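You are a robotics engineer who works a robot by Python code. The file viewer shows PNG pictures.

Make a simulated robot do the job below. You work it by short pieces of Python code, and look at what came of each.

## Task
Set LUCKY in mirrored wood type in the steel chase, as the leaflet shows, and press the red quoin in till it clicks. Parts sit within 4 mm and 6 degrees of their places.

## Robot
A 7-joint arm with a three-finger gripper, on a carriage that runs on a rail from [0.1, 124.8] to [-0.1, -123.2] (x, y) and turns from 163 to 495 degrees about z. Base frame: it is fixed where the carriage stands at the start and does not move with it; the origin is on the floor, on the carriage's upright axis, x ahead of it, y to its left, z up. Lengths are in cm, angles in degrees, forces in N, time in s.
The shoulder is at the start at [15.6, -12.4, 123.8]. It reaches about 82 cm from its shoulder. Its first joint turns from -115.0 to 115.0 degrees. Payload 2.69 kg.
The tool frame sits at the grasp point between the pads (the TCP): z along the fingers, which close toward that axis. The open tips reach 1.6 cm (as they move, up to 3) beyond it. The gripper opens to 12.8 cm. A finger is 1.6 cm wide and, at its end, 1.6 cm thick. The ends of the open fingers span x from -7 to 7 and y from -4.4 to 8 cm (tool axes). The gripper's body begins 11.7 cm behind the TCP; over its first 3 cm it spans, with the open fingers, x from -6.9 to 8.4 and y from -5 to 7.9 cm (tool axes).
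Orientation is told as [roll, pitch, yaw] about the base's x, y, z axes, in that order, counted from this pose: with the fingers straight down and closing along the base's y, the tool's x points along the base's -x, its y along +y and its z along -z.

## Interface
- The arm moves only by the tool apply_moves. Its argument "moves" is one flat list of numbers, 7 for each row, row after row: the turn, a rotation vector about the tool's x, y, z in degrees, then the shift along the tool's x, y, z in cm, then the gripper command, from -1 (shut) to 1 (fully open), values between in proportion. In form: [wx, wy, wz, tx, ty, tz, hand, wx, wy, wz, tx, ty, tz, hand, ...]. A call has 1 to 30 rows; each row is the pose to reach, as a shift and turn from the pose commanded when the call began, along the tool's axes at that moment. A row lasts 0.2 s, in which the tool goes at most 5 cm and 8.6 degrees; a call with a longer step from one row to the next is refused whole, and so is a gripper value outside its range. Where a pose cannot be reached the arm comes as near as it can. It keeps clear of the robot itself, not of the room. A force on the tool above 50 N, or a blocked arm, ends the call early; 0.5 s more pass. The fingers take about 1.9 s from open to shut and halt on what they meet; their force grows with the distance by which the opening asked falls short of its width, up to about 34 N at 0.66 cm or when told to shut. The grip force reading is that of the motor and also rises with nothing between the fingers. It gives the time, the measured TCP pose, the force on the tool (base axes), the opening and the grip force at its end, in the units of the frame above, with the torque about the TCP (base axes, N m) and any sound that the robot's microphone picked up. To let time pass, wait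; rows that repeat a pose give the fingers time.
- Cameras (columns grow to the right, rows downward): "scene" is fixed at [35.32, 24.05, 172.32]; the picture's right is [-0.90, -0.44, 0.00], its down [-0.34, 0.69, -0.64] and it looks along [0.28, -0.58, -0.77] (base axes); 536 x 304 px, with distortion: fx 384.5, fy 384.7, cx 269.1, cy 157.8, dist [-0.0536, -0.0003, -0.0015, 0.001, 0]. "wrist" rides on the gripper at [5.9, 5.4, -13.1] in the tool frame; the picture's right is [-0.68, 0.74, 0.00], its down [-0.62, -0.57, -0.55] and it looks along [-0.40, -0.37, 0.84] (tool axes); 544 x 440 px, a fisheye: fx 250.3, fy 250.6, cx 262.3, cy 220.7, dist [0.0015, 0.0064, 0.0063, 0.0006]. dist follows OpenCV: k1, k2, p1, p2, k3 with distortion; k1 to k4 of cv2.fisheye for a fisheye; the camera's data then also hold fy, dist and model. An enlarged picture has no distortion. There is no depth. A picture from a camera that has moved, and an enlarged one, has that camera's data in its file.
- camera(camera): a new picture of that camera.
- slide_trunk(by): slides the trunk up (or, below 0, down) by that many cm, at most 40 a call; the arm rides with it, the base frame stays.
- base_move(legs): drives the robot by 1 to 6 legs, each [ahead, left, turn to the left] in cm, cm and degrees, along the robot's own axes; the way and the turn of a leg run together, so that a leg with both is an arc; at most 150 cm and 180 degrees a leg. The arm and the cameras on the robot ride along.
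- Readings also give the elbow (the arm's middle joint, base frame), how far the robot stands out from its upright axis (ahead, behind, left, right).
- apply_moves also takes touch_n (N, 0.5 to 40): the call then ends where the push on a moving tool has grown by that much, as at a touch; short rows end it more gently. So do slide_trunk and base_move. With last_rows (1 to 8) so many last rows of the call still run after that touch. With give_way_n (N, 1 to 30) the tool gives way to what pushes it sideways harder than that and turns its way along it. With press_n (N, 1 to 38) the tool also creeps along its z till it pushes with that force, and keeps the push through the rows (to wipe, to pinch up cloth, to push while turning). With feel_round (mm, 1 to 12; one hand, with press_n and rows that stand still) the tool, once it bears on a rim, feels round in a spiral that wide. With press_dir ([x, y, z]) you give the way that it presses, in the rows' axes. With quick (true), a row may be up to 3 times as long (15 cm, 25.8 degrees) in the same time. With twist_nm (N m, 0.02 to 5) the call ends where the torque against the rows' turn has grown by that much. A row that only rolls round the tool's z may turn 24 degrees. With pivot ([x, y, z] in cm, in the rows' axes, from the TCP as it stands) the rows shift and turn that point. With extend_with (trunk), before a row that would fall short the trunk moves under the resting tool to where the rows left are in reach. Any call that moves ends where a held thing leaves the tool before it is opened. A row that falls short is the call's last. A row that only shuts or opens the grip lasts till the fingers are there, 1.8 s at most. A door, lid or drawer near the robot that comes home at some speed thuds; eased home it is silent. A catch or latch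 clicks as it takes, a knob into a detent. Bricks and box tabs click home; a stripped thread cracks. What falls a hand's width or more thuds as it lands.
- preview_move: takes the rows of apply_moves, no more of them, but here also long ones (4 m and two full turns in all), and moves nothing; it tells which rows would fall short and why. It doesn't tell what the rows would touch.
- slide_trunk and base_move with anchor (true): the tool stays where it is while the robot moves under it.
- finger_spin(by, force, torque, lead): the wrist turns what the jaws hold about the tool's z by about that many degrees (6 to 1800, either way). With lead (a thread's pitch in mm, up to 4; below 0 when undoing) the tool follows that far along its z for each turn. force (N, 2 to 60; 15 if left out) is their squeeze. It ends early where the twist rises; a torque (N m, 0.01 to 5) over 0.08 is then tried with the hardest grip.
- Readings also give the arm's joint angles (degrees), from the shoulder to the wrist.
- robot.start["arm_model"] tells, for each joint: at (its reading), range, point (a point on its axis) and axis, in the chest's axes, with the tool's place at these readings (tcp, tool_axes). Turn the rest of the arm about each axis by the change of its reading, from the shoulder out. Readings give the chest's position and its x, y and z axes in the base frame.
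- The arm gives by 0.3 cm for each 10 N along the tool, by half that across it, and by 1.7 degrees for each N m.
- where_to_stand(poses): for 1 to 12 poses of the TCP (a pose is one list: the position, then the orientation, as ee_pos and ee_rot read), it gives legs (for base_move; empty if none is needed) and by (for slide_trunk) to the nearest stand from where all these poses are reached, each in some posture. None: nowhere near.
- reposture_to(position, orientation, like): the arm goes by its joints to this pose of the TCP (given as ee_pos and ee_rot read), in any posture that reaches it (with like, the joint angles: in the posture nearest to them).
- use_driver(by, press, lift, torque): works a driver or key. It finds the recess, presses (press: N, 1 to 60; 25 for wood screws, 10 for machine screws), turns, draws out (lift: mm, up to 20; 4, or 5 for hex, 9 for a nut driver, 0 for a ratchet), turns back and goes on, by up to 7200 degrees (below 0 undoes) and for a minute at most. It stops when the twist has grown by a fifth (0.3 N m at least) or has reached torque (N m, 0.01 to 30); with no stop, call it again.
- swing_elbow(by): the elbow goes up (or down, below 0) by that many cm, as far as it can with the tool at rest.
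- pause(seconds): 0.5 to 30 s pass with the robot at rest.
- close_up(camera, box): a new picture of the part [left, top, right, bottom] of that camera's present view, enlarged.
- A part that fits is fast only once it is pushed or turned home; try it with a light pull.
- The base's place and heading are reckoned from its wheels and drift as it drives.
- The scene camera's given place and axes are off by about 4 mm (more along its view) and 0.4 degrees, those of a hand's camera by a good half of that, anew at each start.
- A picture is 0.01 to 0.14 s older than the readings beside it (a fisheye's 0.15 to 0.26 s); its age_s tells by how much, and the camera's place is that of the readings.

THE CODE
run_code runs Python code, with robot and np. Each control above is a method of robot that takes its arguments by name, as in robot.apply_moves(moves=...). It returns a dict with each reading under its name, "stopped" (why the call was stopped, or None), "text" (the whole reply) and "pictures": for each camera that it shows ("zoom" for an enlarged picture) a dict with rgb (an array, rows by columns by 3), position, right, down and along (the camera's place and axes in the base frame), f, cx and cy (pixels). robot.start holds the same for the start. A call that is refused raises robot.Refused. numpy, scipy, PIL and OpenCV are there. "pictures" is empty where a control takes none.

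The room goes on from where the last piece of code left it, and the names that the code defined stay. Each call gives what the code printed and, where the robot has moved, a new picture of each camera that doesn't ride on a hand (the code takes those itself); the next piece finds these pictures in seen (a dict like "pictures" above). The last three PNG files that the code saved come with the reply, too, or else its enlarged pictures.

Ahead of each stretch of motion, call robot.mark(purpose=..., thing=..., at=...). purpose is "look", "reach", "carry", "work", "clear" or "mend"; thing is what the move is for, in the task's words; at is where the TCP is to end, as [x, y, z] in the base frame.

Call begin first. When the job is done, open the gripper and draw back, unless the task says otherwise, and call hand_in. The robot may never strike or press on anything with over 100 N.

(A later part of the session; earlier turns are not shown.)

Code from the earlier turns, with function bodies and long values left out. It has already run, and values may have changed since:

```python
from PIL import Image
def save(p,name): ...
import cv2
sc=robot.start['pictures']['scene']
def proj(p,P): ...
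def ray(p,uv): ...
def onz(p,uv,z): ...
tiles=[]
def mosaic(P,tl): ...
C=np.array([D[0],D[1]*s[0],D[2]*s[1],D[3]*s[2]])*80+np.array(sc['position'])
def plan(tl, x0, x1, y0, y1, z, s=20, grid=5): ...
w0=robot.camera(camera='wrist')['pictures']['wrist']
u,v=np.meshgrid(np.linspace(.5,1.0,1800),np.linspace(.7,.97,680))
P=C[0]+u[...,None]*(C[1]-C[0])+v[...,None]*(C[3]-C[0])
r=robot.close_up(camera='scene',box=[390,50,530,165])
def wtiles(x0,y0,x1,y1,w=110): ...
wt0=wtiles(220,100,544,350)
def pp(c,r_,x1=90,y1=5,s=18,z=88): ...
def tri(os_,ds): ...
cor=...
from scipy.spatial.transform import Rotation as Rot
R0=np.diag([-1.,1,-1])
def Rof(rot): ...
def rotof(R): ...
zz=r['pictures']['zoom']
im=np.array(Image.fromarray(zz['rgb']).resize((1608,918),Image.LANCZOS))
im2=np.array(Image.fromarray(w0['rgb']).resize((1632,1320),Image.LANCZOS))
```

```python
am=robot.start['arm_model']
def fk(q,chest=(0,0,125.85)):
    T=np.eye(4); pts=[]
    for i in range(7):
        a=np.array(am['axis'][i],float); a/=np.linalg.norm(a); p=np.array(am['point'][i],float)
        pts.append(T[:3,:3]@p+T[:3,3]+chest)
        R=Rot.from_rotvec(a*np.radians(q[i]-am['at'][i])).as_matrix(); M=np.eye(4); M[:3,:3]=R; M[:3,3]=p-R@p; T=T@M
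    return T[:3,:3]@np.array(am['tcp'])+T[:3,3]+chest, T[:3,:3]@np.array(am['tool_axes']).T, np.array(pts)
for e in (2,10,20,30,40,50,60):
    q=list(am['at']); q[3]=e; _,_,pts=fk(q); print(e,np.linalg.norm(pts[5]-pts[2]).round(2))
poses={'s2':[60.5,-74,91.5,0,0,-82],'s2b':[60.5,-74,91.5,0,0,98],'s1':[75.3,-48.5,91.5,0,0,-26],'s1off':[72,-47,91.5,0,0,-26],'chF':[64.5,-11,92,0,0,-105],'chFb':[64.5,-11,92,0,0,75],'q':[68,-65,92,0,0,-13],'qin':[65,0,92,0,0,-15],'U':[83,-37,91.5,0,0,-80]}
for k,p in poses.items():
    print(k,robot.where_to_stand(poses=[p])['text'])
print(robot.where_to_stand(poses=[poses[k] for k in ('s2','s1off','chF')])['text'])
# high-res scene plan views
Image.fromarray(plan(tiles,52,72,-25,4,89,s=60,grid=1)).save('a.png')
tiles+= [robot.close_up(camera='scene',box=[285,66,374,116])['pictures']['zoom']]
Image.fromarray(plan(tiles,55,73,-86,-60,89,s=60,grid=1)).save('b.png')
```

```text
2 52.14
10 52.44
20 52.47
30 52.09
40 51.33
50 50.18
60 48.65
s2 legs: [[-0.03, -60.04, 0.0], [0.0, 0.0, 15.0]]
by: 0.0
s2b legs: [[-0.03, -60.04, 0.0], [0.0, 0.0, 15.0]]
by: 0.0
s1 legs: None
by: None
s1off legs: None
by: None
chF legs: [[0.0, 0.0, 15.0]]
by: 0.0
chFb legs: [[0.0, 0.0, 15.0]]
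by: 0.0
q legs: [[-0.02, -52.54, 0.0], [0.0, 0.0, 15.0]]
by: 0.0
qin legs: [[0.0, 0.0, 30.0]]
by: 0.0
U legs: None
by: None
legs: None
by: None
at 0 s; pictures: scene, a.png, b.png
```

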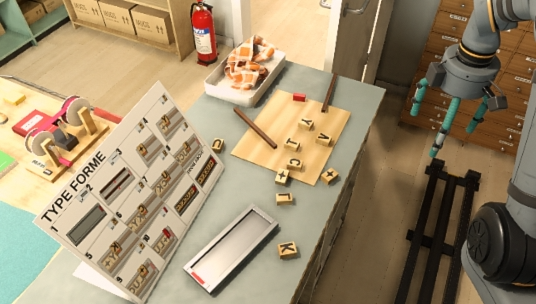

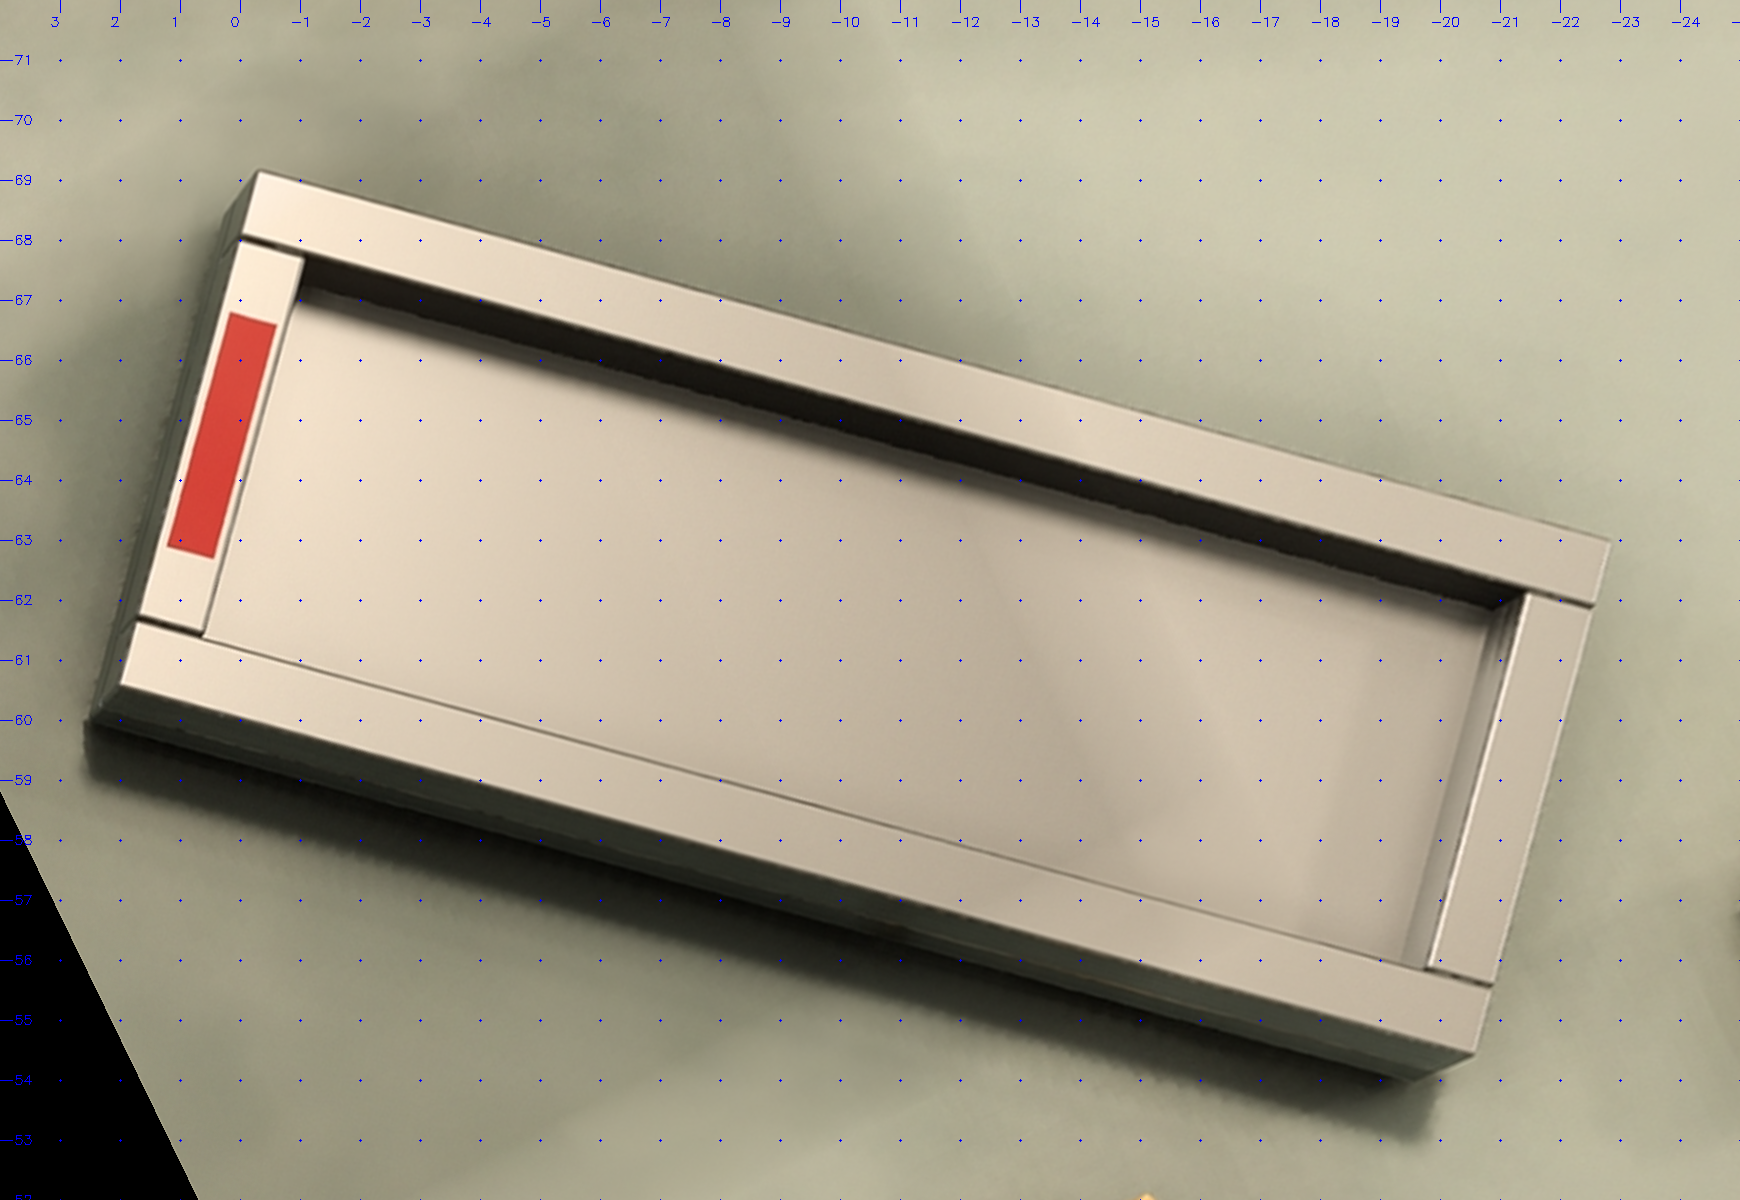

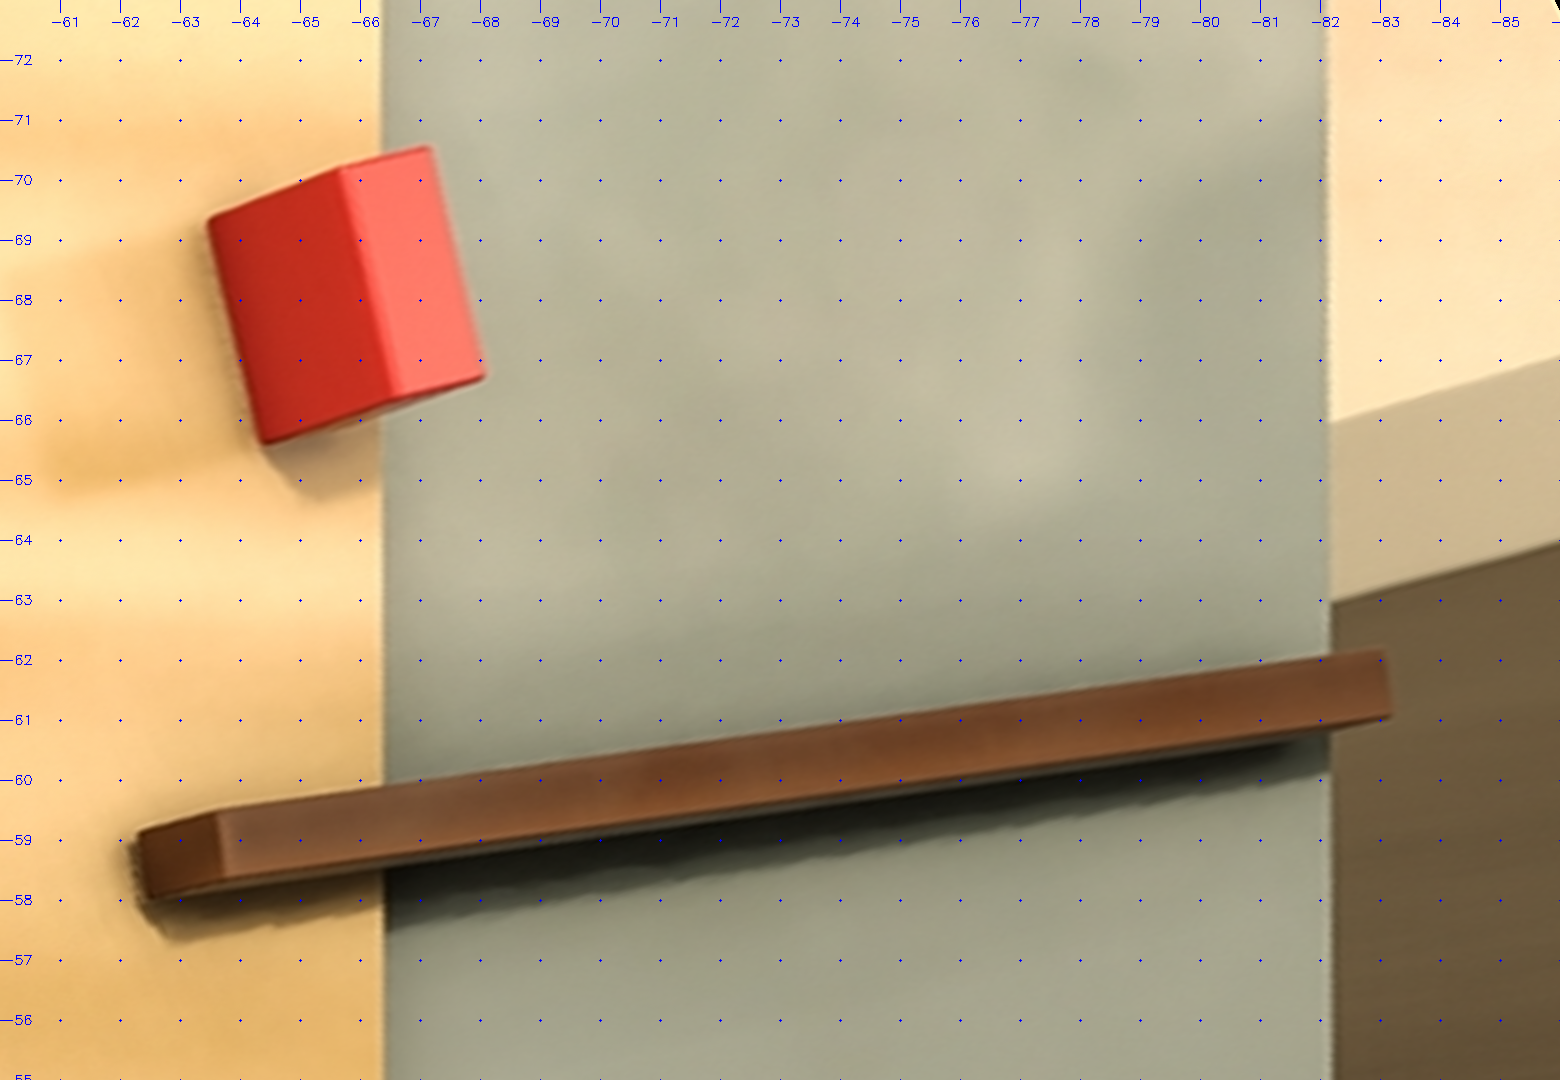

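```python
cmdP=np.array(robot.start['ee_pos'],float); cmdR=Rof(robot.start['ee_rot']); cmdG=1.0
def row(P,R,g):
    return list(np.degrees(Rot.from_matrix(cmdR.T@R).as_rotvec()))+list(cmdR.T@(np.array(P)-cmdP))+[g]
for P,rot in [([68,0,92],[0,0,-26]),([70,0,92],[0,0,-26]),([72,0,92],[0,0,-26]),([74,0,92],[0,0,-26]),([60.5,-34,92],[0,0,-82]),([64.5,29,92],[0,0,-105]),([64.5,29,92],[0,0,75]),([75.3,-8,92],[0,-12,-26]),([82,0,92],[25,0,-80]),([82,0,92],[-25,0,-80])]:
    rr=robot.preview_move(moves=row(np.array(P)+[0,0,8],Rof(rot),1)+row(P,Rof(rot),1)); print(P,rot,Rof(rot)[:,2].round(2),rr['text'])
```

```text
[68, 0, 92] [0, 0, -26] [ 0.  0. -1.] every row is in reach
[70, 0, 92] [0, 0, -26] [ 0.  0. -1.] every row is in reach
[72, 0, 92] [0, 0, -26] [ 0.  0. -1.] every row is in reach
[74, 0, 92] [0, 0, -26] [ 0.  0. -1.] every row is in reach
[60.5, -34, 92] [0, 0, -82] [ 0.  0. -1.] every row is in reach
[64.5, 29, 92] [0, 0, -105] [ 0.  0. -1.] every row is in reach
[64.5, 29, 92] [0, 0, 75] [ 0.  0. -1.] every row is in reach
[75.3, -8, 92] [0, -12, -26] [ 0.19 -0.09 -0.98] every row is in reach
[82, 0, 92] [25, 0, -80] [ 0.42  0.07 -0.91] every row is in reach
[82, 0, 92] [-25, 0, -80] [-0.42 -0.07 -0.91] would fall short: row 1, 2 (row 1: the arm is stretched; short by 22.2 cm and 25.0 degrees; no clear posture reaches the last pose from here; with extend_with the robot looks for a place from which the rows are in reach)
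at 0 s; pictures: scene
```

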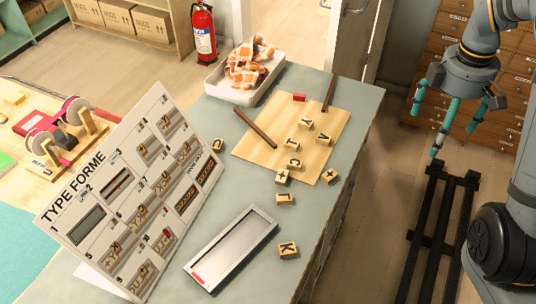

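```python
ims=[]
ft0=[]
for box in ([110,150,200,223],[235,255,325,328],[315,105,405,178]):
    z=robot.close_up(camera='wrist',box=box)['pictures']['zoom']; ft0.append(z); ims.append(z['rgb'])
Image.fromarray(np.hstack(ims)).save('a.png')
ims=[];fs0=[]
for box in ([390,80,450,124],[410,120,470,164],[445,100,505,144]):
    z=robot.close_up(camera='scene',box=box)['pictures']['zoom']; fs0.append(z); ims.append(z['rgb'])
Image.fromarray(np.hstack(ims)).save('b.png')
```

```text
at 0 s; pictures: a.png, b.png
```

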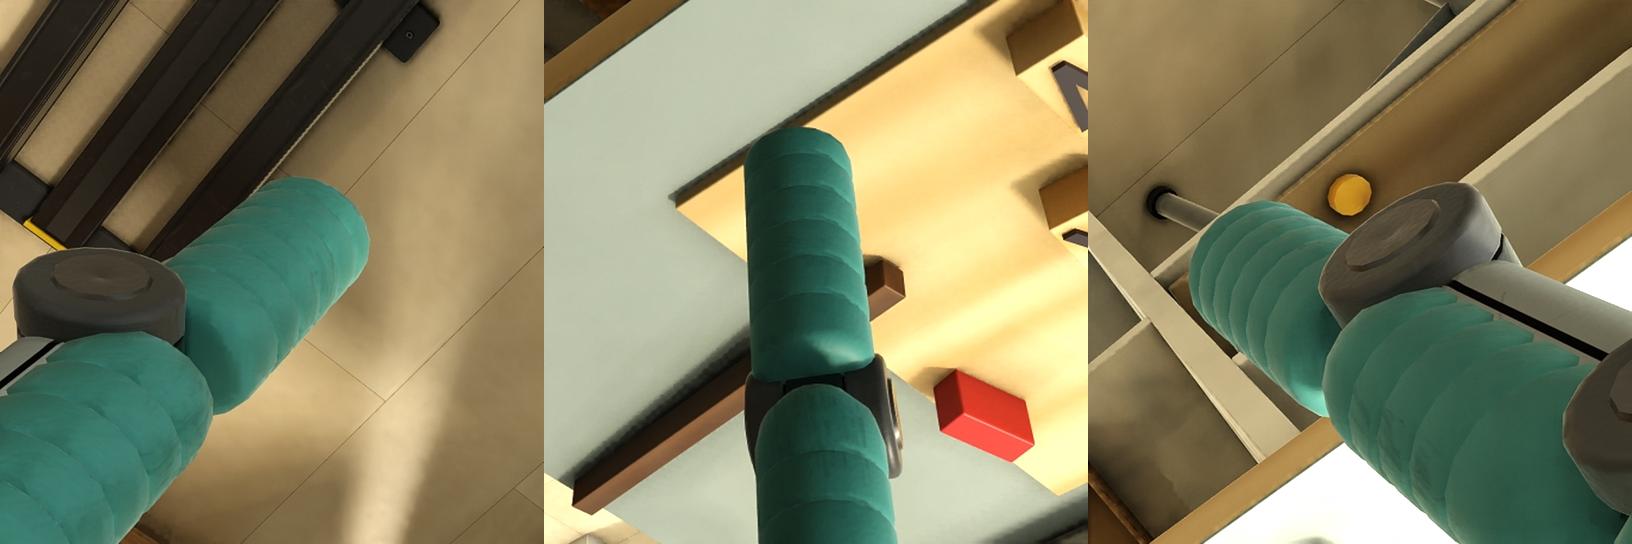

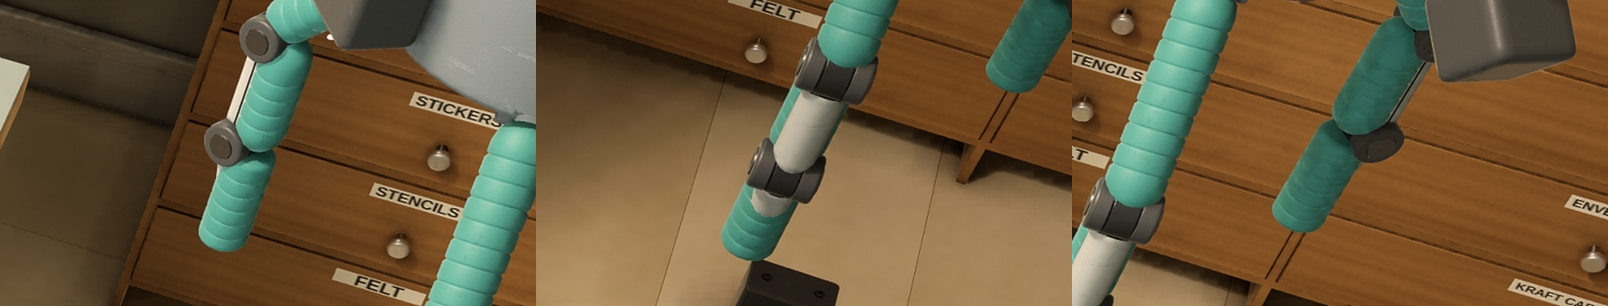

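```python
from scipy.spatial.transform import Slerp
from scipy.ndimage import gaussian_filter1d, map_coordinates
from scipy.optimize import least_squares
st=dict(robot.start); curO=12.8
def upd(r,quiet=False):
    global st
    st=r
    if not quiet:
        print({k:r.get(k) for k in ('time_s','stopped','ee_pos','ee_rot','ft_force','moment','opening','gripper_force','joint angles')})
        ex=[l for l in r['text'].split('\n') if not any(l.startswith(k) for k in ('time_s','ee_','ft_force:','moment','opening','gripper_force','joint angles','elbow','trunk travel','robot x','stands out','chest'))]
        print(ex)
    return r
def now(): return np.array(st['ee_pos'],float),Rof(st['ee_rot'])
def G(o): return float(np.clip(o/6.4-1,-1,1))
def Ryaw(y): return Rof([0,0,y])
def mkrows(wps,v=4.2,w=8.0,blend=1.5,hold=0):
    P0,Rc=now(); pts=[(P0,Rc,curO)]
    for P,R,o in wps: pts.append((np.array(P,float),pts[-1][1] if R is None else R,pts[-1][2] if o is None else o))
    T=[0]
    for a,b in zip(pts[:-1],pts[1:]):
        T.append(T[-1]+max(np.linalg.norm(b[0]-a[0])/v,np.degrees(Rot.from_matrix(a[1].T@b[1]).magnitude())/w,0.05))
    T=np.array(T); dt=0.02; ts=np.linspace(0,T[-1],int(T[-1]/dt)+2)
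    Q=[Rot.from_matrix(Rc.T@p[1]) for p in pts]
    q=Slerp(T,Rot.concatenate(Q))(ts).as_quat()
    for i in range(1,len(q)):
        if q[i]@q[i-1]<0: q[i]*=-1
    X=np.column_stack([np.interp(ts,T,[p[0][k] for p in pts]) for k in range(3)]+[q,np.interp(ts,T,[p[2] for p in pts])])
    if len(pts)>2 and blend>0:
        sg=blend/v/dt; n=min(int(4*sg)+1,len(X)-1)
        Xp=np.vstack([2*X[0]-X[n:0:-1],X,2*X[-1]-X[-2:-n-2:-1]]); X=gaussian_filter1d(Xp,sg,axis=0,mode='nearest')[n:-n]
    N=1
    while True:
        sp=np.minimum(1,np.minimum(np.arange(1,N+1),np.arange(N,0,-1))*0.4)
        if sp.sum()>=T[-1]: break
        N+=1
    s=np.cumsum(sp)/sp.sum()*T[-1]; rows=[]
    for si in s:
        x=np.array([np.interp(si,ts,X[:,k]) for k in range(8)])
        rows.append(list(np.degrees(Rot.from_quat(x[3:7]).as_rotvec()))+list(Rc.T@(x[:3]-P0))+[G(x[7])])
    rows+= [rows[-1]]*hold
    return rows,pts[-1][2]
def go(wps,v=4.2,w=8.0,blend=1.5,hold=0,check=True,**kw):
    global curO
    rows,o=mkrows(wps,v,w,blend,hold)
    assert len(rows)<=30,len(rows)
    flat=[float(x) for r_ in rows for x in r_]
    if check:
        t=robot.preview_move(moves=flat)['text']
        if 'every row is in reach' not in t: raise Exception(t)
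    r=robot.apply_moves(moves=flat,**kw); curO=o
    return upd(r)
def grip(o,n=2):
    global curO
    r=robot.apply_moves(moves=[0,0,0,0,0,0,G(o)]*n); curO=o; return upd(r)
views={}
def look(name,box=(20,0,544,395),w=110):
    p=robot.camera(camera='wrist')['pictures']['wrist']
    views[name]={'full':p,'tiles':wtiles(*box,w=w),'P':now()[0],'R':now()[1],'open':st['opening'],'q':st['joint angles']}
    return views[name]
views['v0']={'full':w0,'tiles':wt0+ft0,'P':now()[0],'R':now()[1],'open':12.81,'q':st['joint angles']}
robot.mark(purpose='reach',thing='first wooden strip',at=[60.4,-73.5,91])
r=upd(robot.base_move(legs=[[0,-37,0]])); print(r['robot x, y, heading'],r['chest position'],r['chest axes'])
go([([60.0,-73.5,99],Ryaw(-82),4.4)],hold=1)
v=look('s2h'); save(v['full'],'a.png')
Image.fromarray(plan(v['tiles'],42,90,-90,-30,88.6,s=28)).save('b.png')
```

```text
{'time_s': 3.0, 'stopped': None, 'ee_pos': [27.76, -82.09, 113.05], 'ee_rot': [0.0, 0.0, 0.2], 'ft_force': [0.5, 0.1, 0.6], 'moment': [0.01, -0.04, 0.0], 'opening': 12.81, 'gripper_force': 0.1, 'joint angles': [52.4, 17.4, 21.1, 103.4, -17.7, 65.0, -87.5]}
[]
[0.03, -37.17, 0.1] [0.1, -36.99, 125.81] [[1.0, 0.003, 0.0001], [-0.003, 1.0, -0.0004], [-0.0001, 0.0004, 1.0]]
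{'time_s': 5.7, 'stopped': None, 'ee_pos': [60.07, -73.5, 99.06], 'ee_rot': [-0.2, 0.2, -81.9], 'ft_force': [0.3, -0.6, -0.6], 'moment': [0.0, 0.02, -0.02], 'opening': 4.36, 'gripper_force': 0.0, 'joint angles': [25.0, 12.1, 65.1, 52.7, -20.4, 73.6, 24.5]}
["joints allow a turn about the tool's z of: [160.0, -200.0]"]
at 6 s; pictures: scene, a.png, b.png
```

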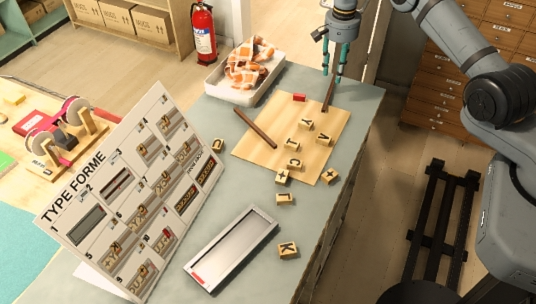

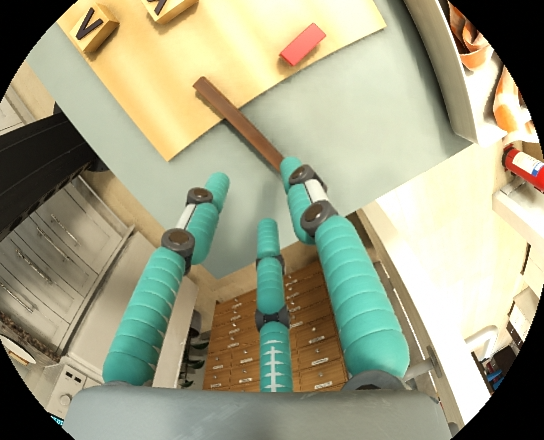

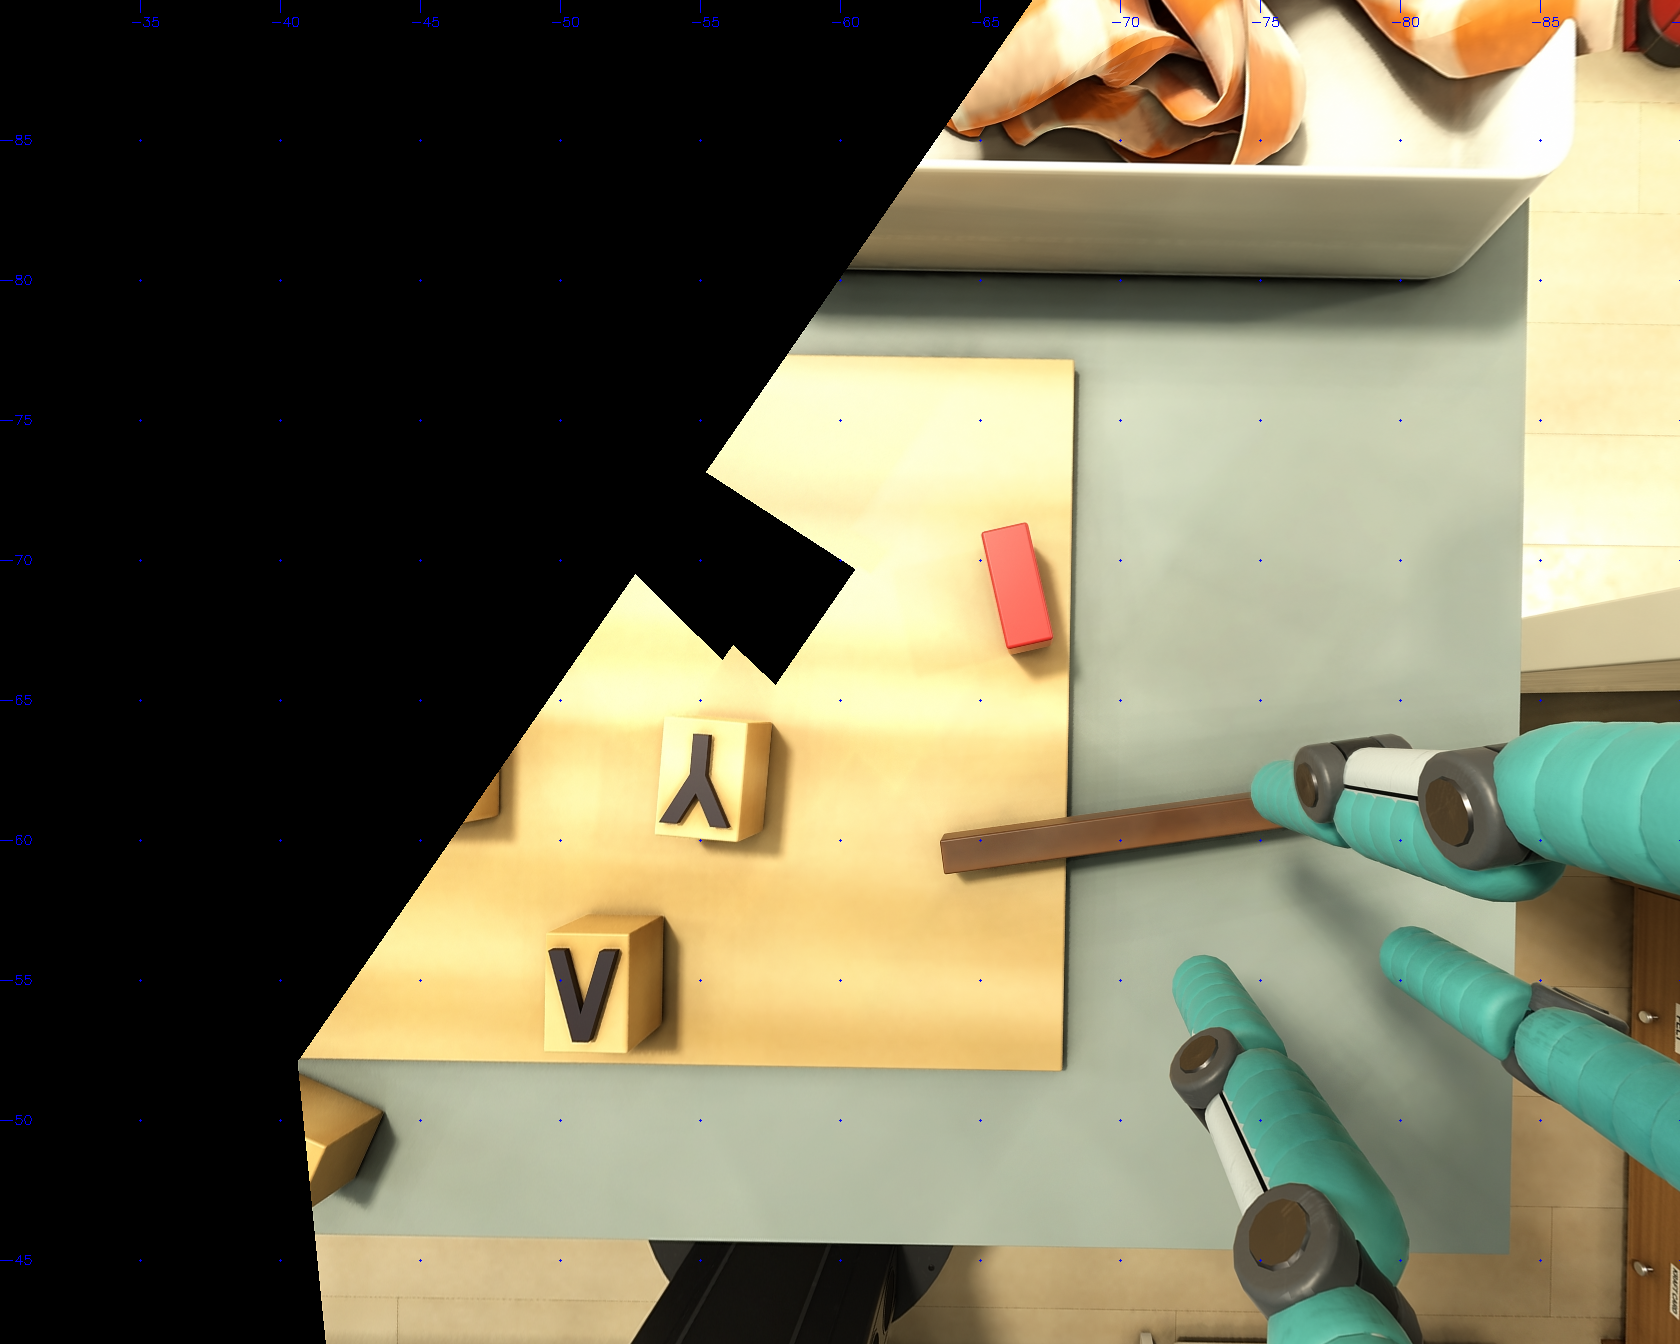

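```python
views['scene']={'full':sc,'tiles':tiles}
def Rc_(p): 
    M=np.stack([p['right'],p['down'],p['along']],1); U_,_,V_=np.linalg.svd(M); return U_@V_
cal={'scene':np.zeros(6),'mount':np.zeros(6)}; vdel={}
def campose(name,cal_=None,vd=None):
    cal_=cal if cal_ is None else cal_; vd=vdel if vd is None else vd
    p=views[name]['full']; 
    if 'Rc' not in views[name]: views[name]['Rc']=Rc_(p)
    R=views[name]['Rc']; o=np.array(p['position'],float)
    e=cal_['scene'] if name.startswith('scene') else cal_['mount']
    o=o+R@e[:3]; R=R@Rot.from_rotvec(np.radians(e[3:])).as_matrix()
    if name in vd:
        d=vd[name]; Rd=Rot.from_rotvec(np.radians(d[3:])).as_matrix(); c=views[name]['P']
        o=c+d[:3]+Rd@(o-c); R=Rd@R
    return o,R
def ctiles(name):
    o,R=campose(name); out=[]
    for t in views[name]['tiles']:
        t=dict(t); t.update(position=o,right=R[:,0],down=R[:,1],along=R[:,2]); out.append(t)
    return out
def mosaic(P,tl):
    acc=np.zeros(P.shape[:2]+(3,),np.float32); w=np.zeros(P.shape[:2],np.float32)
    t=tl[0]; d=P-t['position']; zz=np.maximum(d@t['along'],1e-3); xn=((d@t['right'])/zz).astype(np.float32); yn=((d@t['down'])/zz).astype(np.float32)
    bx=(xn.min(),xn.max(),yn.min(),yn.max())
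    for t in tl:
        H,W=t['rgb'].shape[:2]; f=t['f']
        if bx[1]*f+t['cx']<0 or bx[0]*f+t['cx']>W or bx[3]*f+t['cy']<0 or bx[2]*f+t['cy']>H: continue
        u=(xn*f+t['cx']).astype(np.float32); v=(yn*f+t['cy']).astype(np.float32)
        ww=np.clip(np.minimum(np.minimum(u-2,W-3-u),np.minimum(v-2,H-3-v)),0,30)*np.float32((f/1000)**4)
        if ww.max()<=0: continue
        acc+=cv2.remap(t['rgb'],u,v,cv2.INTER_CUBIC)*ww[...,None]; w+=ww
    return (acc/np.maximum(w,1e-9)[...,None]).clip(0,255).astype(np.uint8)
obs={}
def addobs(pt,name,P,nominal=False):
    if nominal: o,R=np.array(views[name]['full']['position']),Rc_(views[name]['full'])
    else: o,R=campose(name)
    d=R.T@(np.array(P)-o); obs[(pt,name)]=d/np.linalg.norm(d)
def glyph(name,x,y,z,rad=3.2,s=50):
    im=plan(ctiles(name),x-rad,x+rad,y-rad,y+rad,z,s=s,grid=0).astype(float)
    m=((im[...,0]-im[...,2]<45)&(im[...,0]<135)&(im[...,1]<=im[...,0]+3)&(im[...,1]-im[...,2]<25)&(im.sum(-1)>0)).astype(np.uint8)
    m=cv2.morphologyEx(m,cv2.MORPH_OPEN,np.ones((3,3)))
    n,l,stt,cen=cv2.connectedComponentsWithStats(m)
    k=1+np.argmax([stt[i,4]*np.exp(-(np.linalg.norm(cen[i]-rad*s)/s/1.5)**2) for i in range(1,n)])
    im=im.astype(np.uint8); cs,_=cv2.findContours((l==k).astype(np.uint8),cv2.RETR_LIST,cv2.CHAIN_APPROX_NONE); cv2.drawContours(im,cs,-1,(0,255,0),1)
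    return np.array([x+rad-cen[k][1]/s,y+rad-cen[k][0]/s,z]),im
for k,(a,b) in cor.items():
    if k=='chaseNR': continue
    addobs(k,'scene',pp(*a),True); addobs(k,'v0',pp(*b),True)
p2=lambda c,r_:pp(c,r_,90,-30,28,88.6)
for k,a in {'boardFR':(1074,360),'boardNR':(1062,1070),'tabNR':(1509,1254),'qFR':(1028,523),'qNR':(1053,638)}.items(): addobs(k,'s2h',p2(*a),True)
addobs('tabNR','scene',pp(1593,833),True)
addobs('tabNR','v0',onz(ft0[1],[[676-544,206]],87)[0],True)
ims=[]
for g,(x,y,z),vs in [('Y',(62.2,-56,90.3),['scene','v0','s2h']),('V',(55,-52,90.3),['scene','v0','s2h']),('Tg',(62.3,-46,90.3),['scene','v0']),('C',(58.2,-40,90.3),['scene','v0']),('SA',(48.5,-40.8,89.4),['scene','v0']),('K',(49.8,-15.5,89.4),['scene','v0'])]:
    for n in vs:
        P,im=glyph(n,x,y,z); addobs(g,n,P); ims.append(cv2.resize(im,(240,240)))
ims.append(ims[0]*0)
Image.fromarray(np.vstack([np.hstack(ims[:7]),np.hstack(ims[7:])])).save('a.png')
levels=[['boardFR','boardNR','boardNL'],['Y','V','Tg','C'],['SA','K'],['chaseFL','chaseNL','redFR','redNL']]
wts={'Y':.5,'V':.5,'Tg':.5,'C':.5,'SA':.5,'K':.5}
pts3={}; extra=[]
def BA(show=True):
    global cal,vdel,pts3
    names=sorted({n for _,n in obs if not n.startswith('scene')})
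    pn=[p for p in sorted({p for p,_ in obs}) if sum(1 for q,_ in obs if q==p)>=2]
    X0=[]
    for p in pn:
        L=[(campose(n),d) for (q,n),d in obs.items() if q==p]; X0.append(tri([l[0][0] for l in L],[l[0][1]@l[1] for l in L])[0])
    x0=np.concatenate([cal['scene'],cal['mount']]+[vdel.get(n,np.zeros(6)) for n in names]+X0)
    keys=[k for k in obs if k[0] in pn]; alln=sorted({n for _,n in keys})
    Dn=np.array([obs[k] for k in keys]); pi=np.array([pn.index(k[0]) for k in keys]); ni=np.array([alln.index(k[1]) for k in keys])
    sg=np.array([(0.0006 if k[1].startswith('scene') else 0.0012)*wts.get(k[0],1) for k in keys])
    def unpack(x): return {'scene':x[:6],'mount':x[6:12]},{n:x[12+6*i:18+6*i] for i,n in enumerate(names)},x[12+6*len(names):].reshape(-1,3)
    def f(x):
        c,vd,X=unpack(x); cp=[campose(n,c,vd) for n in alln]; O=np.array([a for a,_ in cp]); RR=np.array([b for _,b in cp])
        d=np.einsum('nij,ni->nj',RR[ni],X[pi]-O[ni]); d/=np.linalg.norm(d,axis=1,keepdims=True)
        res=[((d-Dn)/sg[:,None]).ravel(),c['scene']/[.4,.4,.6,.35,.35,.35],c['mount']/[.17,.17,.25,.2,.2,.2]]
        for n in names: res.append(vd[n]/([.15,.15,.05,.1,.1,.2] if n=='v0' else [.04,.04,.04,.1,.1,.1]))
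        for L in levels:
            zs=np.array([X[pn.index(p)][2] for p in L if p in pn]); res.append((zs-zs.mean())/0.02)
        for fn in extra: res.append(np.atleast_1d(fn(dict(zip(pn,X)),c)))
        return np.concatenate(res)
    s=least_squares(f,x0,loss='soft_l1',f_scale=2)
    cal,vdel,X=unpack(s.x); pts3=dict(zip(pn,X)); sd=np.sqrt(np.diag(np.linalg.pinv(s.jac.T@s.jac)))
    if show:
        print('scene',cal['scene'].round(2),sd[:6].round(2));print('mount',cal['mount'].round(2),sd[6:12].round(2))
        for n in names: print(n,vdel[n].round(2))
        for i,p in enumerate(pn): print(p,X[i].round(2),sd[12+6*len(names)+3*i:][:3].round(2))
        e=np.linalg.norm(s.fun[:3*len(keys)].reshape(-1,3),axis=1); print('rms',np.sqrt((e**2).mean()).round(2),[(k,round(a,1)) for k,a in zip(keys,e) if a>2.5])
BA()
for n in ('v0','s2h'):
    vv=views[n]; print(n,vv['R'].T@(vv['full']['position']-vv['P']),Rot.from_matrix(vv['R'].T@vv['Rc']).as_euler('xyz',degrees=True))
```

```text
Traceback (most recent call last):
  File "code10", line 58, in <module>
    Image.fromarray(np.vstack([np.hstack(ims[:7]),np.hstack(ims[7:])])).save('a.png')
                    ~~~~~~~~~^^^^^^^^^^^^^^^^^^^^^^^^^^^^^^^^^^^^^^^^^
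ValueError: all the input array dimensions except for the concatenation axis must match exactly, but along dimension 1, the array at index 0 has size 1680 and the array at index 1 has size 1920
at 6 s; pictures: none, as the robot has not moved
```

```python
Image.fromarray(np.vstack([np.hstack(ims[:7]),np.hstack(ims[7:14])])).save('a.png')
levels=[['boardFR','boardNR','boardNL'],['Y','V','Tg','C'],['SA','K'],['chaseFL','chaseNL','redFR','redNL']]
wts={'Y':.5,'V':.5,'Tg':.5,'C':.5,'SA':.5,'K':.5}
pts3={}; extra=[]
def BA(show=True):
    global cal,vdel,pts3
    names=sorted({n for _,n in obs if not n.startswith('scene')})
    pn=[p for p in sorted({p for p,_ in obs}) if sum(1 for q,_ in obs if q==p)>=2]
    X0=[]
    for p in pn:
        L=[(campose(n),d) for (q,n),d in obs.items() if q==p]; X0.append(tri([l[0][0] for l in L],[l[0][1]@l[1] for l in L])[0])
    x0=np.concatenate([cal['scene'],cal['mount']]+[vdel.get(n,np.zeros(6)) for n in names]+X0)
    keys=[k for k in obs if k[0] in pn]; alln=sorted({n for _,n in keys})
    Dn=np.array([obs[k] for k in keys]); pi=np.array([pn.index(k[0]) for k in keys]); ni=np.array([alln.index(k[1]) for k in keys])
    sg=np.array([(0.0006 if k[1].startswith('scene') else 0.0012)*wts.get(k[0],1) for k in keys])
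    def unpack(x): return {'scene':x[:6],'mount':x[6:12]},{n:x[12+6*i:18+6*i] for i,n in enumerate(names)},x[12+6*len(names):].reshape(-1,3)
    def f(x):
        c,vd,X=unpack(x); cp=[campose(n,c,vd) for n in alln]; O=np.array([a for a,_ in cp]); RR=np.array([b for _,b in cp])
        d=np.einsum('nij,ni->nj',RR[ni],X[pi]-O[ni]); d/=np.linalg.norm(d,axis=1,keepdims=True)
        res=[((d-Dn)/sg[:,None]).ravel(),c['scene']/[.4,.4,.6,.35,.35,.35],c['mount']/[.17,.17,.25,.2,.2,.2]]
        for n in names: res.append(vd[n]/([.15,.15,.05,.1,.1,.2] if n=='v0' else [.04,.04,.04,.1,.1,.1]))
        for L in levels:
            zs=np.array([X[pn.index(p)][2] for p in L if p in pn]); res.append((zs-zs.mean())/0.02)
        for fn in extra: res.append(np.atleast_1d(fn(dict(zip(pn,X)),c)))
        return np.concatenate(res)
    s=least_squares(f,x0,loss='soft_l1',f_scale=2)
    cal,vdel,X=unpack(s.x); pts3=dict(zip(pn,X)); sd=np.sqrt(np.diag(np.linalg.pinv(s.jac.T@s.jac)))
    if show:
        print('scene',cal['scene'].round(2),sd[:6].round(2));print('mount',cal['mount'].round(2),sd[6:12].round(2))
        for n in names: print(n,vdel[n].round(2))
        for i,p in enumerate(pn): print(p,X[i].round(2),sd[12+6*len(names)+3*i:][:3].round(2))
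        e=np.linalg.norm(s.fun[:3*len(keys)].reshape(-1,3),axis=1); print('rms',np.sqrt((e**2).mean()).round(2),[(k,round(a,1)) for k,a in zip(keys,e) if a>2.5])
BA()
for n in ('v0','s2h'):
    vv=views[n]; print(n,vv['R'].T@(vv['full']['position']-vv['P']),Rot.from_matrix(vv['R'].T@vv['Rc']).as_euler('xyz',degrees=True))
zs2=robot.close_up(camera='scene',box=[290,45,379,95])['pictures']['zoom']; Image.fromarray(zs2['rgb']).resize((1072,612),Image.LANCZOS).save('b.png')
```

```text
scene [-0.02 -0.24  0.46  0.33 -0.11 -0.06] [0.32 0.33 0.49 0.16 0.15 0.2 ]
mount [ 0.27  0.14  0.2  -0.05  0.01 -0.62] [0.17 0.16 0.23 0.12 0.15 0.24]
s2h [-0.01 -0.01 -0.02  0.02 -0.08  0.2 ]
v0 [ 0.09  0.2   0.02 -0.14  0.03 -0.55]
C [ 58.36 -40.53  90.33] [0.22 0.19 0.26]
K [ 50.33 -16.05  89.43] [0.22 0.25 0.27]
Kfar [ 52.54 -15.85  89.34] [0.23 0.26 0.28]
Knear [ 47.75 -15.97  89.5 ] [0.23 0.25 0.28]
Kright [ 49.44 -18.11  89.51] [0.22 0.25 0.28]
SA [ 48.65 -41.26  89.38] [0.17 0.18 0.27]
T [ 63.92 -47.55  90.44] [0.21 0.19 0.28]
Tg [ 62.9  -46.47  90.37] [0.19 0.18 0.26]
V [ 55.11 -52.44  90.36] [0.17 0.16 0.26]
Y [ 61.88 -56.16  90.37] [0.18 0.16 0.26]
boardFR [ 77.31 -68.48  88.12] [0.23 0.18 0.28]
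boardNL [ 51.51 -36.56  88.12] [0.19 0.19 0.27]
boardNR [ 51.52 -68.4   88.13] [0.15 0.14 0.27]
chaseFL [69.64 -1.08 88.99] [0.31 0.33 0.3 ]
chaseNL [61.19  1.25 88.99] [0.29 0.33 0.3 ]
qFR [ 70.75 -66.92  90.31] [0.2  0.17 0.28]
qNR [ 66.97 -67.79  90.36] [0.18 0.16 0.28]
redFR [67.18 -1.4  89.  ] [0.3  0.32 0.3 ]
redNL [63.36  0.42 88.99] [0.29 0.33 0.3 ]
starR [ 49.21 -43.15  89.79] [0.18 0.18 0.28]
strip1far [ 84.88 -53.64  89.24] [0.28 0.23 0.3 ]
strip2far [ 62.98 -84.42  89.08] [0.23 0.3  0.34]
tabNR [ 44.55 -85.14  87.47] [0.18 0.19 0.32]
rms 31.65 [(('tabNR', 'v0'), np.float64(228.5)), (('C', 'scene'), np.float64(15.0)), (('C', 'v0'), np.float64(23.6)), (('SA', 'scene'), np.float64(5.3)), (('SA', 'v0'), np.float64(2.7))]
v0 [  5.98   5.56 -12.91] [-3.32522993e+01 -2.87848628e-02  1.32593773e+02]
s2h [  6.00731088   5.25797383 -12.90754149] [-3.31437759e+01  1.08093450e-01  1.32685697e+02]
at 6 s; pictures: a.png, b.png
```

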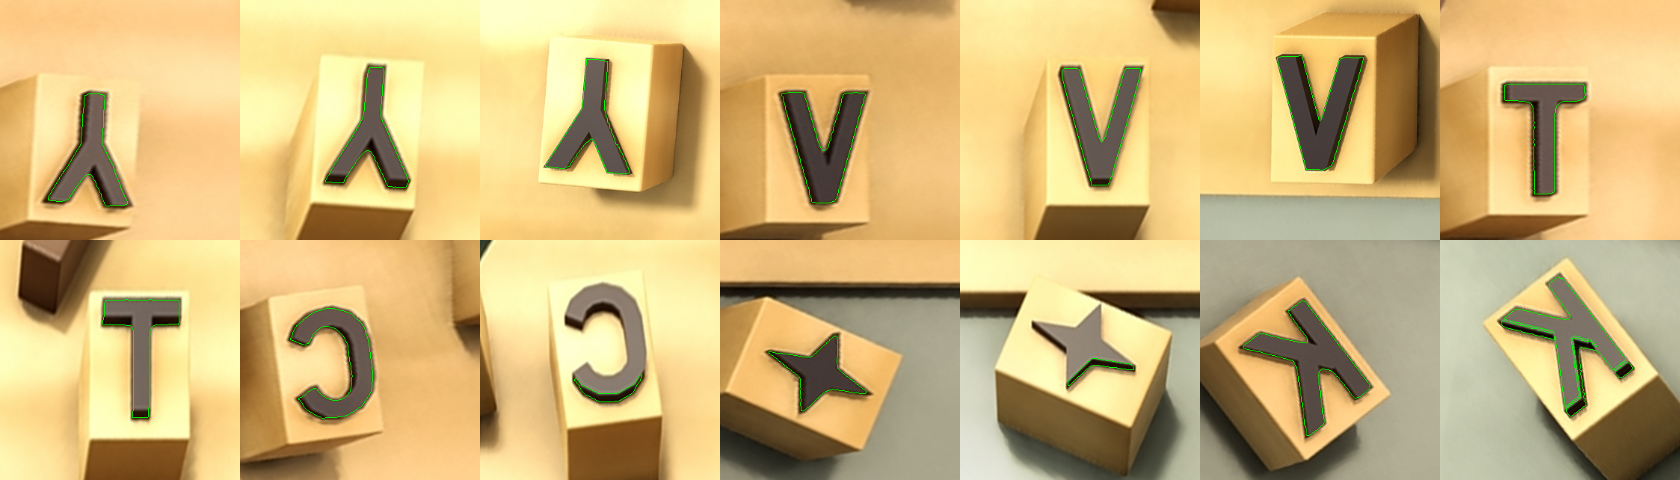

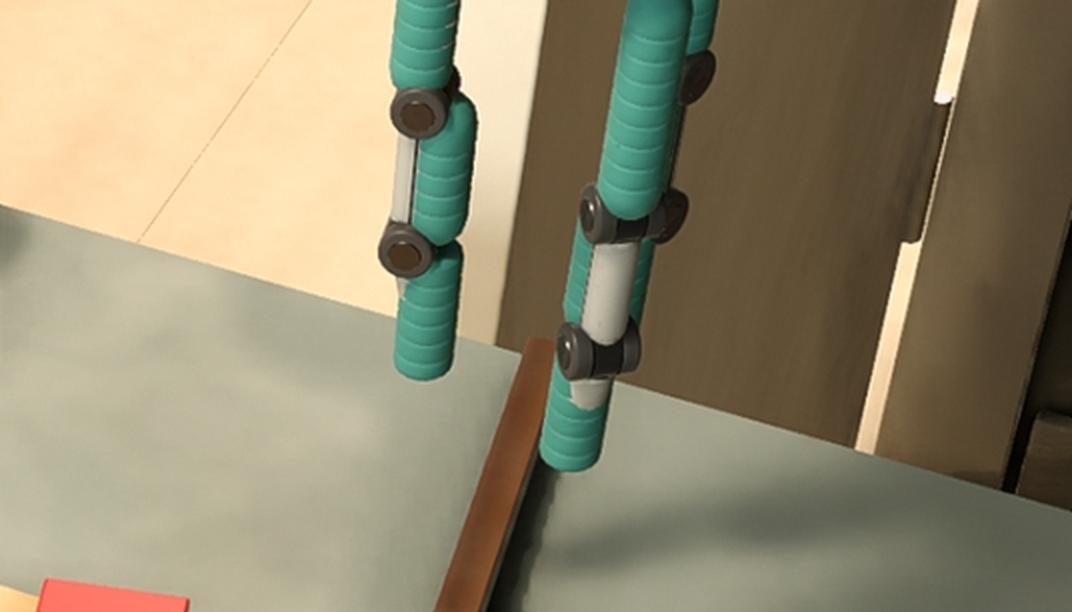

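```python
def glyph(name,x,y,z,rad=3.2,s=50,ret=False):
    im=plan(ctiles(name),x-rad,x+rad,y-rad,y+rad,z,s=s,grid=0).astype(float)
    m=((im[...,0]<185)&(im[...,0]-im[...,2]<55)&(im[...,1]-im[...,2]<35)&(im[...,1]<=im[...,0]+3)&(im.sum(-1)>0)).astype(np.uint8)
    m=cv2.morphologyEx(m,cv2.MORPH_CLOSE,np.ones((3,3))); m=cv2.morphologyEx(m,cv2.MORPH_OPEN,np.ones((3,3)))
    n,l,stt,cen=cv2.connectedComponentsWithStats(m)
    k=1+np.argmax([(0.6<stt[i,4]/s/s<5)*stt[i,4]*np.exp(-(np.linalg.norm(cen[i]-rad*s)/s/1.0)**2) for i in range(1,n)])
    im=im.astype(np.uint8); cs,_=cv2.findContours((l==k).astype(np.uint8),cv2.RETR_LIST,cv2.CHAIN_APPROX_NONE); cv2.drawContours(im,cs,-1,(0,255,0),1)
    return np.array([x+rad-cen[k][1]/s,y+rad-cen[k][0]/s,z]),im
def sheet(ims,name,nc=7,sz=None):
    if sz: ims=[cv2.resize(i,sz,interpolation=cv2.INTER_AREA) for i in ims]
    H=max(i.shape[0] for i in ims); W=max(i.shape[1] for i in ims); nc=min(nc,len(ims)); nr=-(-len(ims)//nc)
    out=np.zeros((nr*H,nc*W,3),np.uint8)
    for k,i in enumerate(ims): out[k//nc*H:k//nc*H+i.shape[0],k%nc*W:k%nc*W+i.shape[1]]=i
    Image.fromarray(out).save(name)
ims=[]
for (g,n) in [k for k in obs if k[0] in wts]:
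    P,im=glyph(n,*pts3[g]); addobs(g,n,P); ims.append(im)
sheet(ims,'a.png',7,(160,160))
addobs('tabNR','v0',onz(w0,[[567/3-.5,888/3-.5]],87)[0],True); wts['tabNR']=2
BA()
def vcam(name,target,half=3.0,n=300):
    o,R=campose(name); d=target-o; D=np.linalg.norm(d); d=d/D; rt=np.cross(R[:,1],d); rt/=np.linalg.norm(rt); dn=np.cross(d,rt)
    a,b=np.meshgrid(np.linspace(-half,half,n),np.linspace(-half,half,n))
    im=mosaic(target+a[...,None]*rt+b[...,None]*dn,ctiles(name))
    return {'rgb':im,'position':o,'right':rt,'down':dn,'along':d,'f':D*(n-1)/2/half,'cx':(n-1)/2,'cy':(n-1)/2}
def toolpose(name):
    P,R=views[name]['P'],views[name]['R']
    if name in vdel: d=vdel[name]; return P+d[:3],Rot.from_rotvec(np.radians(d[3:])).as_matrix()@R
    return P,R
def fingerpts(a,r,z,ex=2.6):
    t=np.linspace(0,2*np.pi,40,endpoint=False); c=np.sign(np.cos(t))*abs(np.cos(t))**(2/ex); s=np.sign(np.sin(t))*abs(np.sin(t))**(2/ex)
    e1=np.array([np.cos(np.radians(a)),np.sin(np.radians(a)),0]); e2=np.array([-e1[1],e1[0],0])
    return np.vstack([(r+k*c)[:,None]*e1+(k*s)[:,None]*e2+[0,0,z-dz] for k,dz in ((.7,0),(.8,.25),(.8,2.5))])
views['scene2']={'full':sc,'tiles':[zs2]}; views['scene0']={'full':sc,'tiles':fs0}
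ims=[]
for cam,tn,r_,z_ in (('v0','v0',7.2,1.6),('scene0','v0',7.2,1.6),('s2h','s2h',2.98,3.0),('scene2','s2h',2.98,3.0)):
    P,R=toolpose(tn)
    for a in (90,210,330):
        X=fingerpts(a,r_,z_)@R.T+P; c=vcam(cam,X[:40].mean(0),2.2,280); im=c['rgb'].copy()
        cv2.polylines(im,[cv2.convexHull((proj(c,X)*16).astype(np.int32))],True,(255,0,0),1,cv2.LINE_AA,4); ims.append(im)
sheet(ims,'b.png',6)
```

```text
scene [-0.3  -0.08  0.3   0.35 -0.1   0.1 ] [0.32 0.3  0.47 0.15 0.15 0.18]
mount [ 0.14  0.11  0.13  0.1   0.3  -0.25] [0.14 0.15 0.22 0.11 0.15 0.18]
s2h [-0.01 -0.01 -0.    0.02 -0.02  0.2 ]
v0 [ 0.04  0.12  0.    0.01  0.   -0.39]
C [ 58.96 -40.05  90.27] [0.17 0.17 0.25]
K [ 50.46 -15.65  89.64] [0.2  0.24 0.25]
Kfar [ 52.71 -15.47  89.46] [0.21 0.25 0.26]
Knear [ 47.92 -15.59  89.58] [0.2  0.24 0.26]
Kright [ 49.6  -17.74  89.58] [0.2  0.24 0.26]
SA [ 48.91 -40.65  89.64] [0.15 0.16 0.25]
T [ 64.1  -47.4   90.31] [0.19 0.18 0.27]
Tg [ 63.07 -46.31  90.27] [0.17 0.17 0.25]
V [ 55.22 -52.29  90.25] [0.14 0.15 0.25]
Y [ 61.99 -56.01  90.26] [0.15 0.15 0.25]
boardFR [ 77.59 -68.45  87.93] [0.21 0.17 0.26]
boardNL [ 51.71 -36.34  87.93] [0.17 0.18 0.26]
boardNR [ 51.56 -68.28  87.94] [0.13 0.12 0.26]
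chaseFL [69.74 -0.7  89.42] [0.28 0.31 0.27]
chaseNL [61.31  1.65 89.42] [0.26 0.32 0.27]
qFR [ 70.93 -66.85  90.12] [0.18 0.15 0.27]
qNR [ 67.1  -67.72  90.15] [0.16 0.14 0.27]
redFR [67.28 -1.01 89.42] [0.27 0.31 0.27]
redNL [63.47  0.82 89.42] [0.27 0.31 0.27]
starR [ 49.38 -43.    89.57] [0.16 0.17 0.27]
strip1far [ 85.05 -53.49  89.22] [0.26 0.22 0.29]
strip2far [ 63.12 -84.48  88.7 ] [0.21 0.28 0.32]
tabNR [ 44.51 -85.1   87.29] [0.16 0.19 0.3 ]
rms 0.72 []
at 6 s; pictures: a.png, b.png
```

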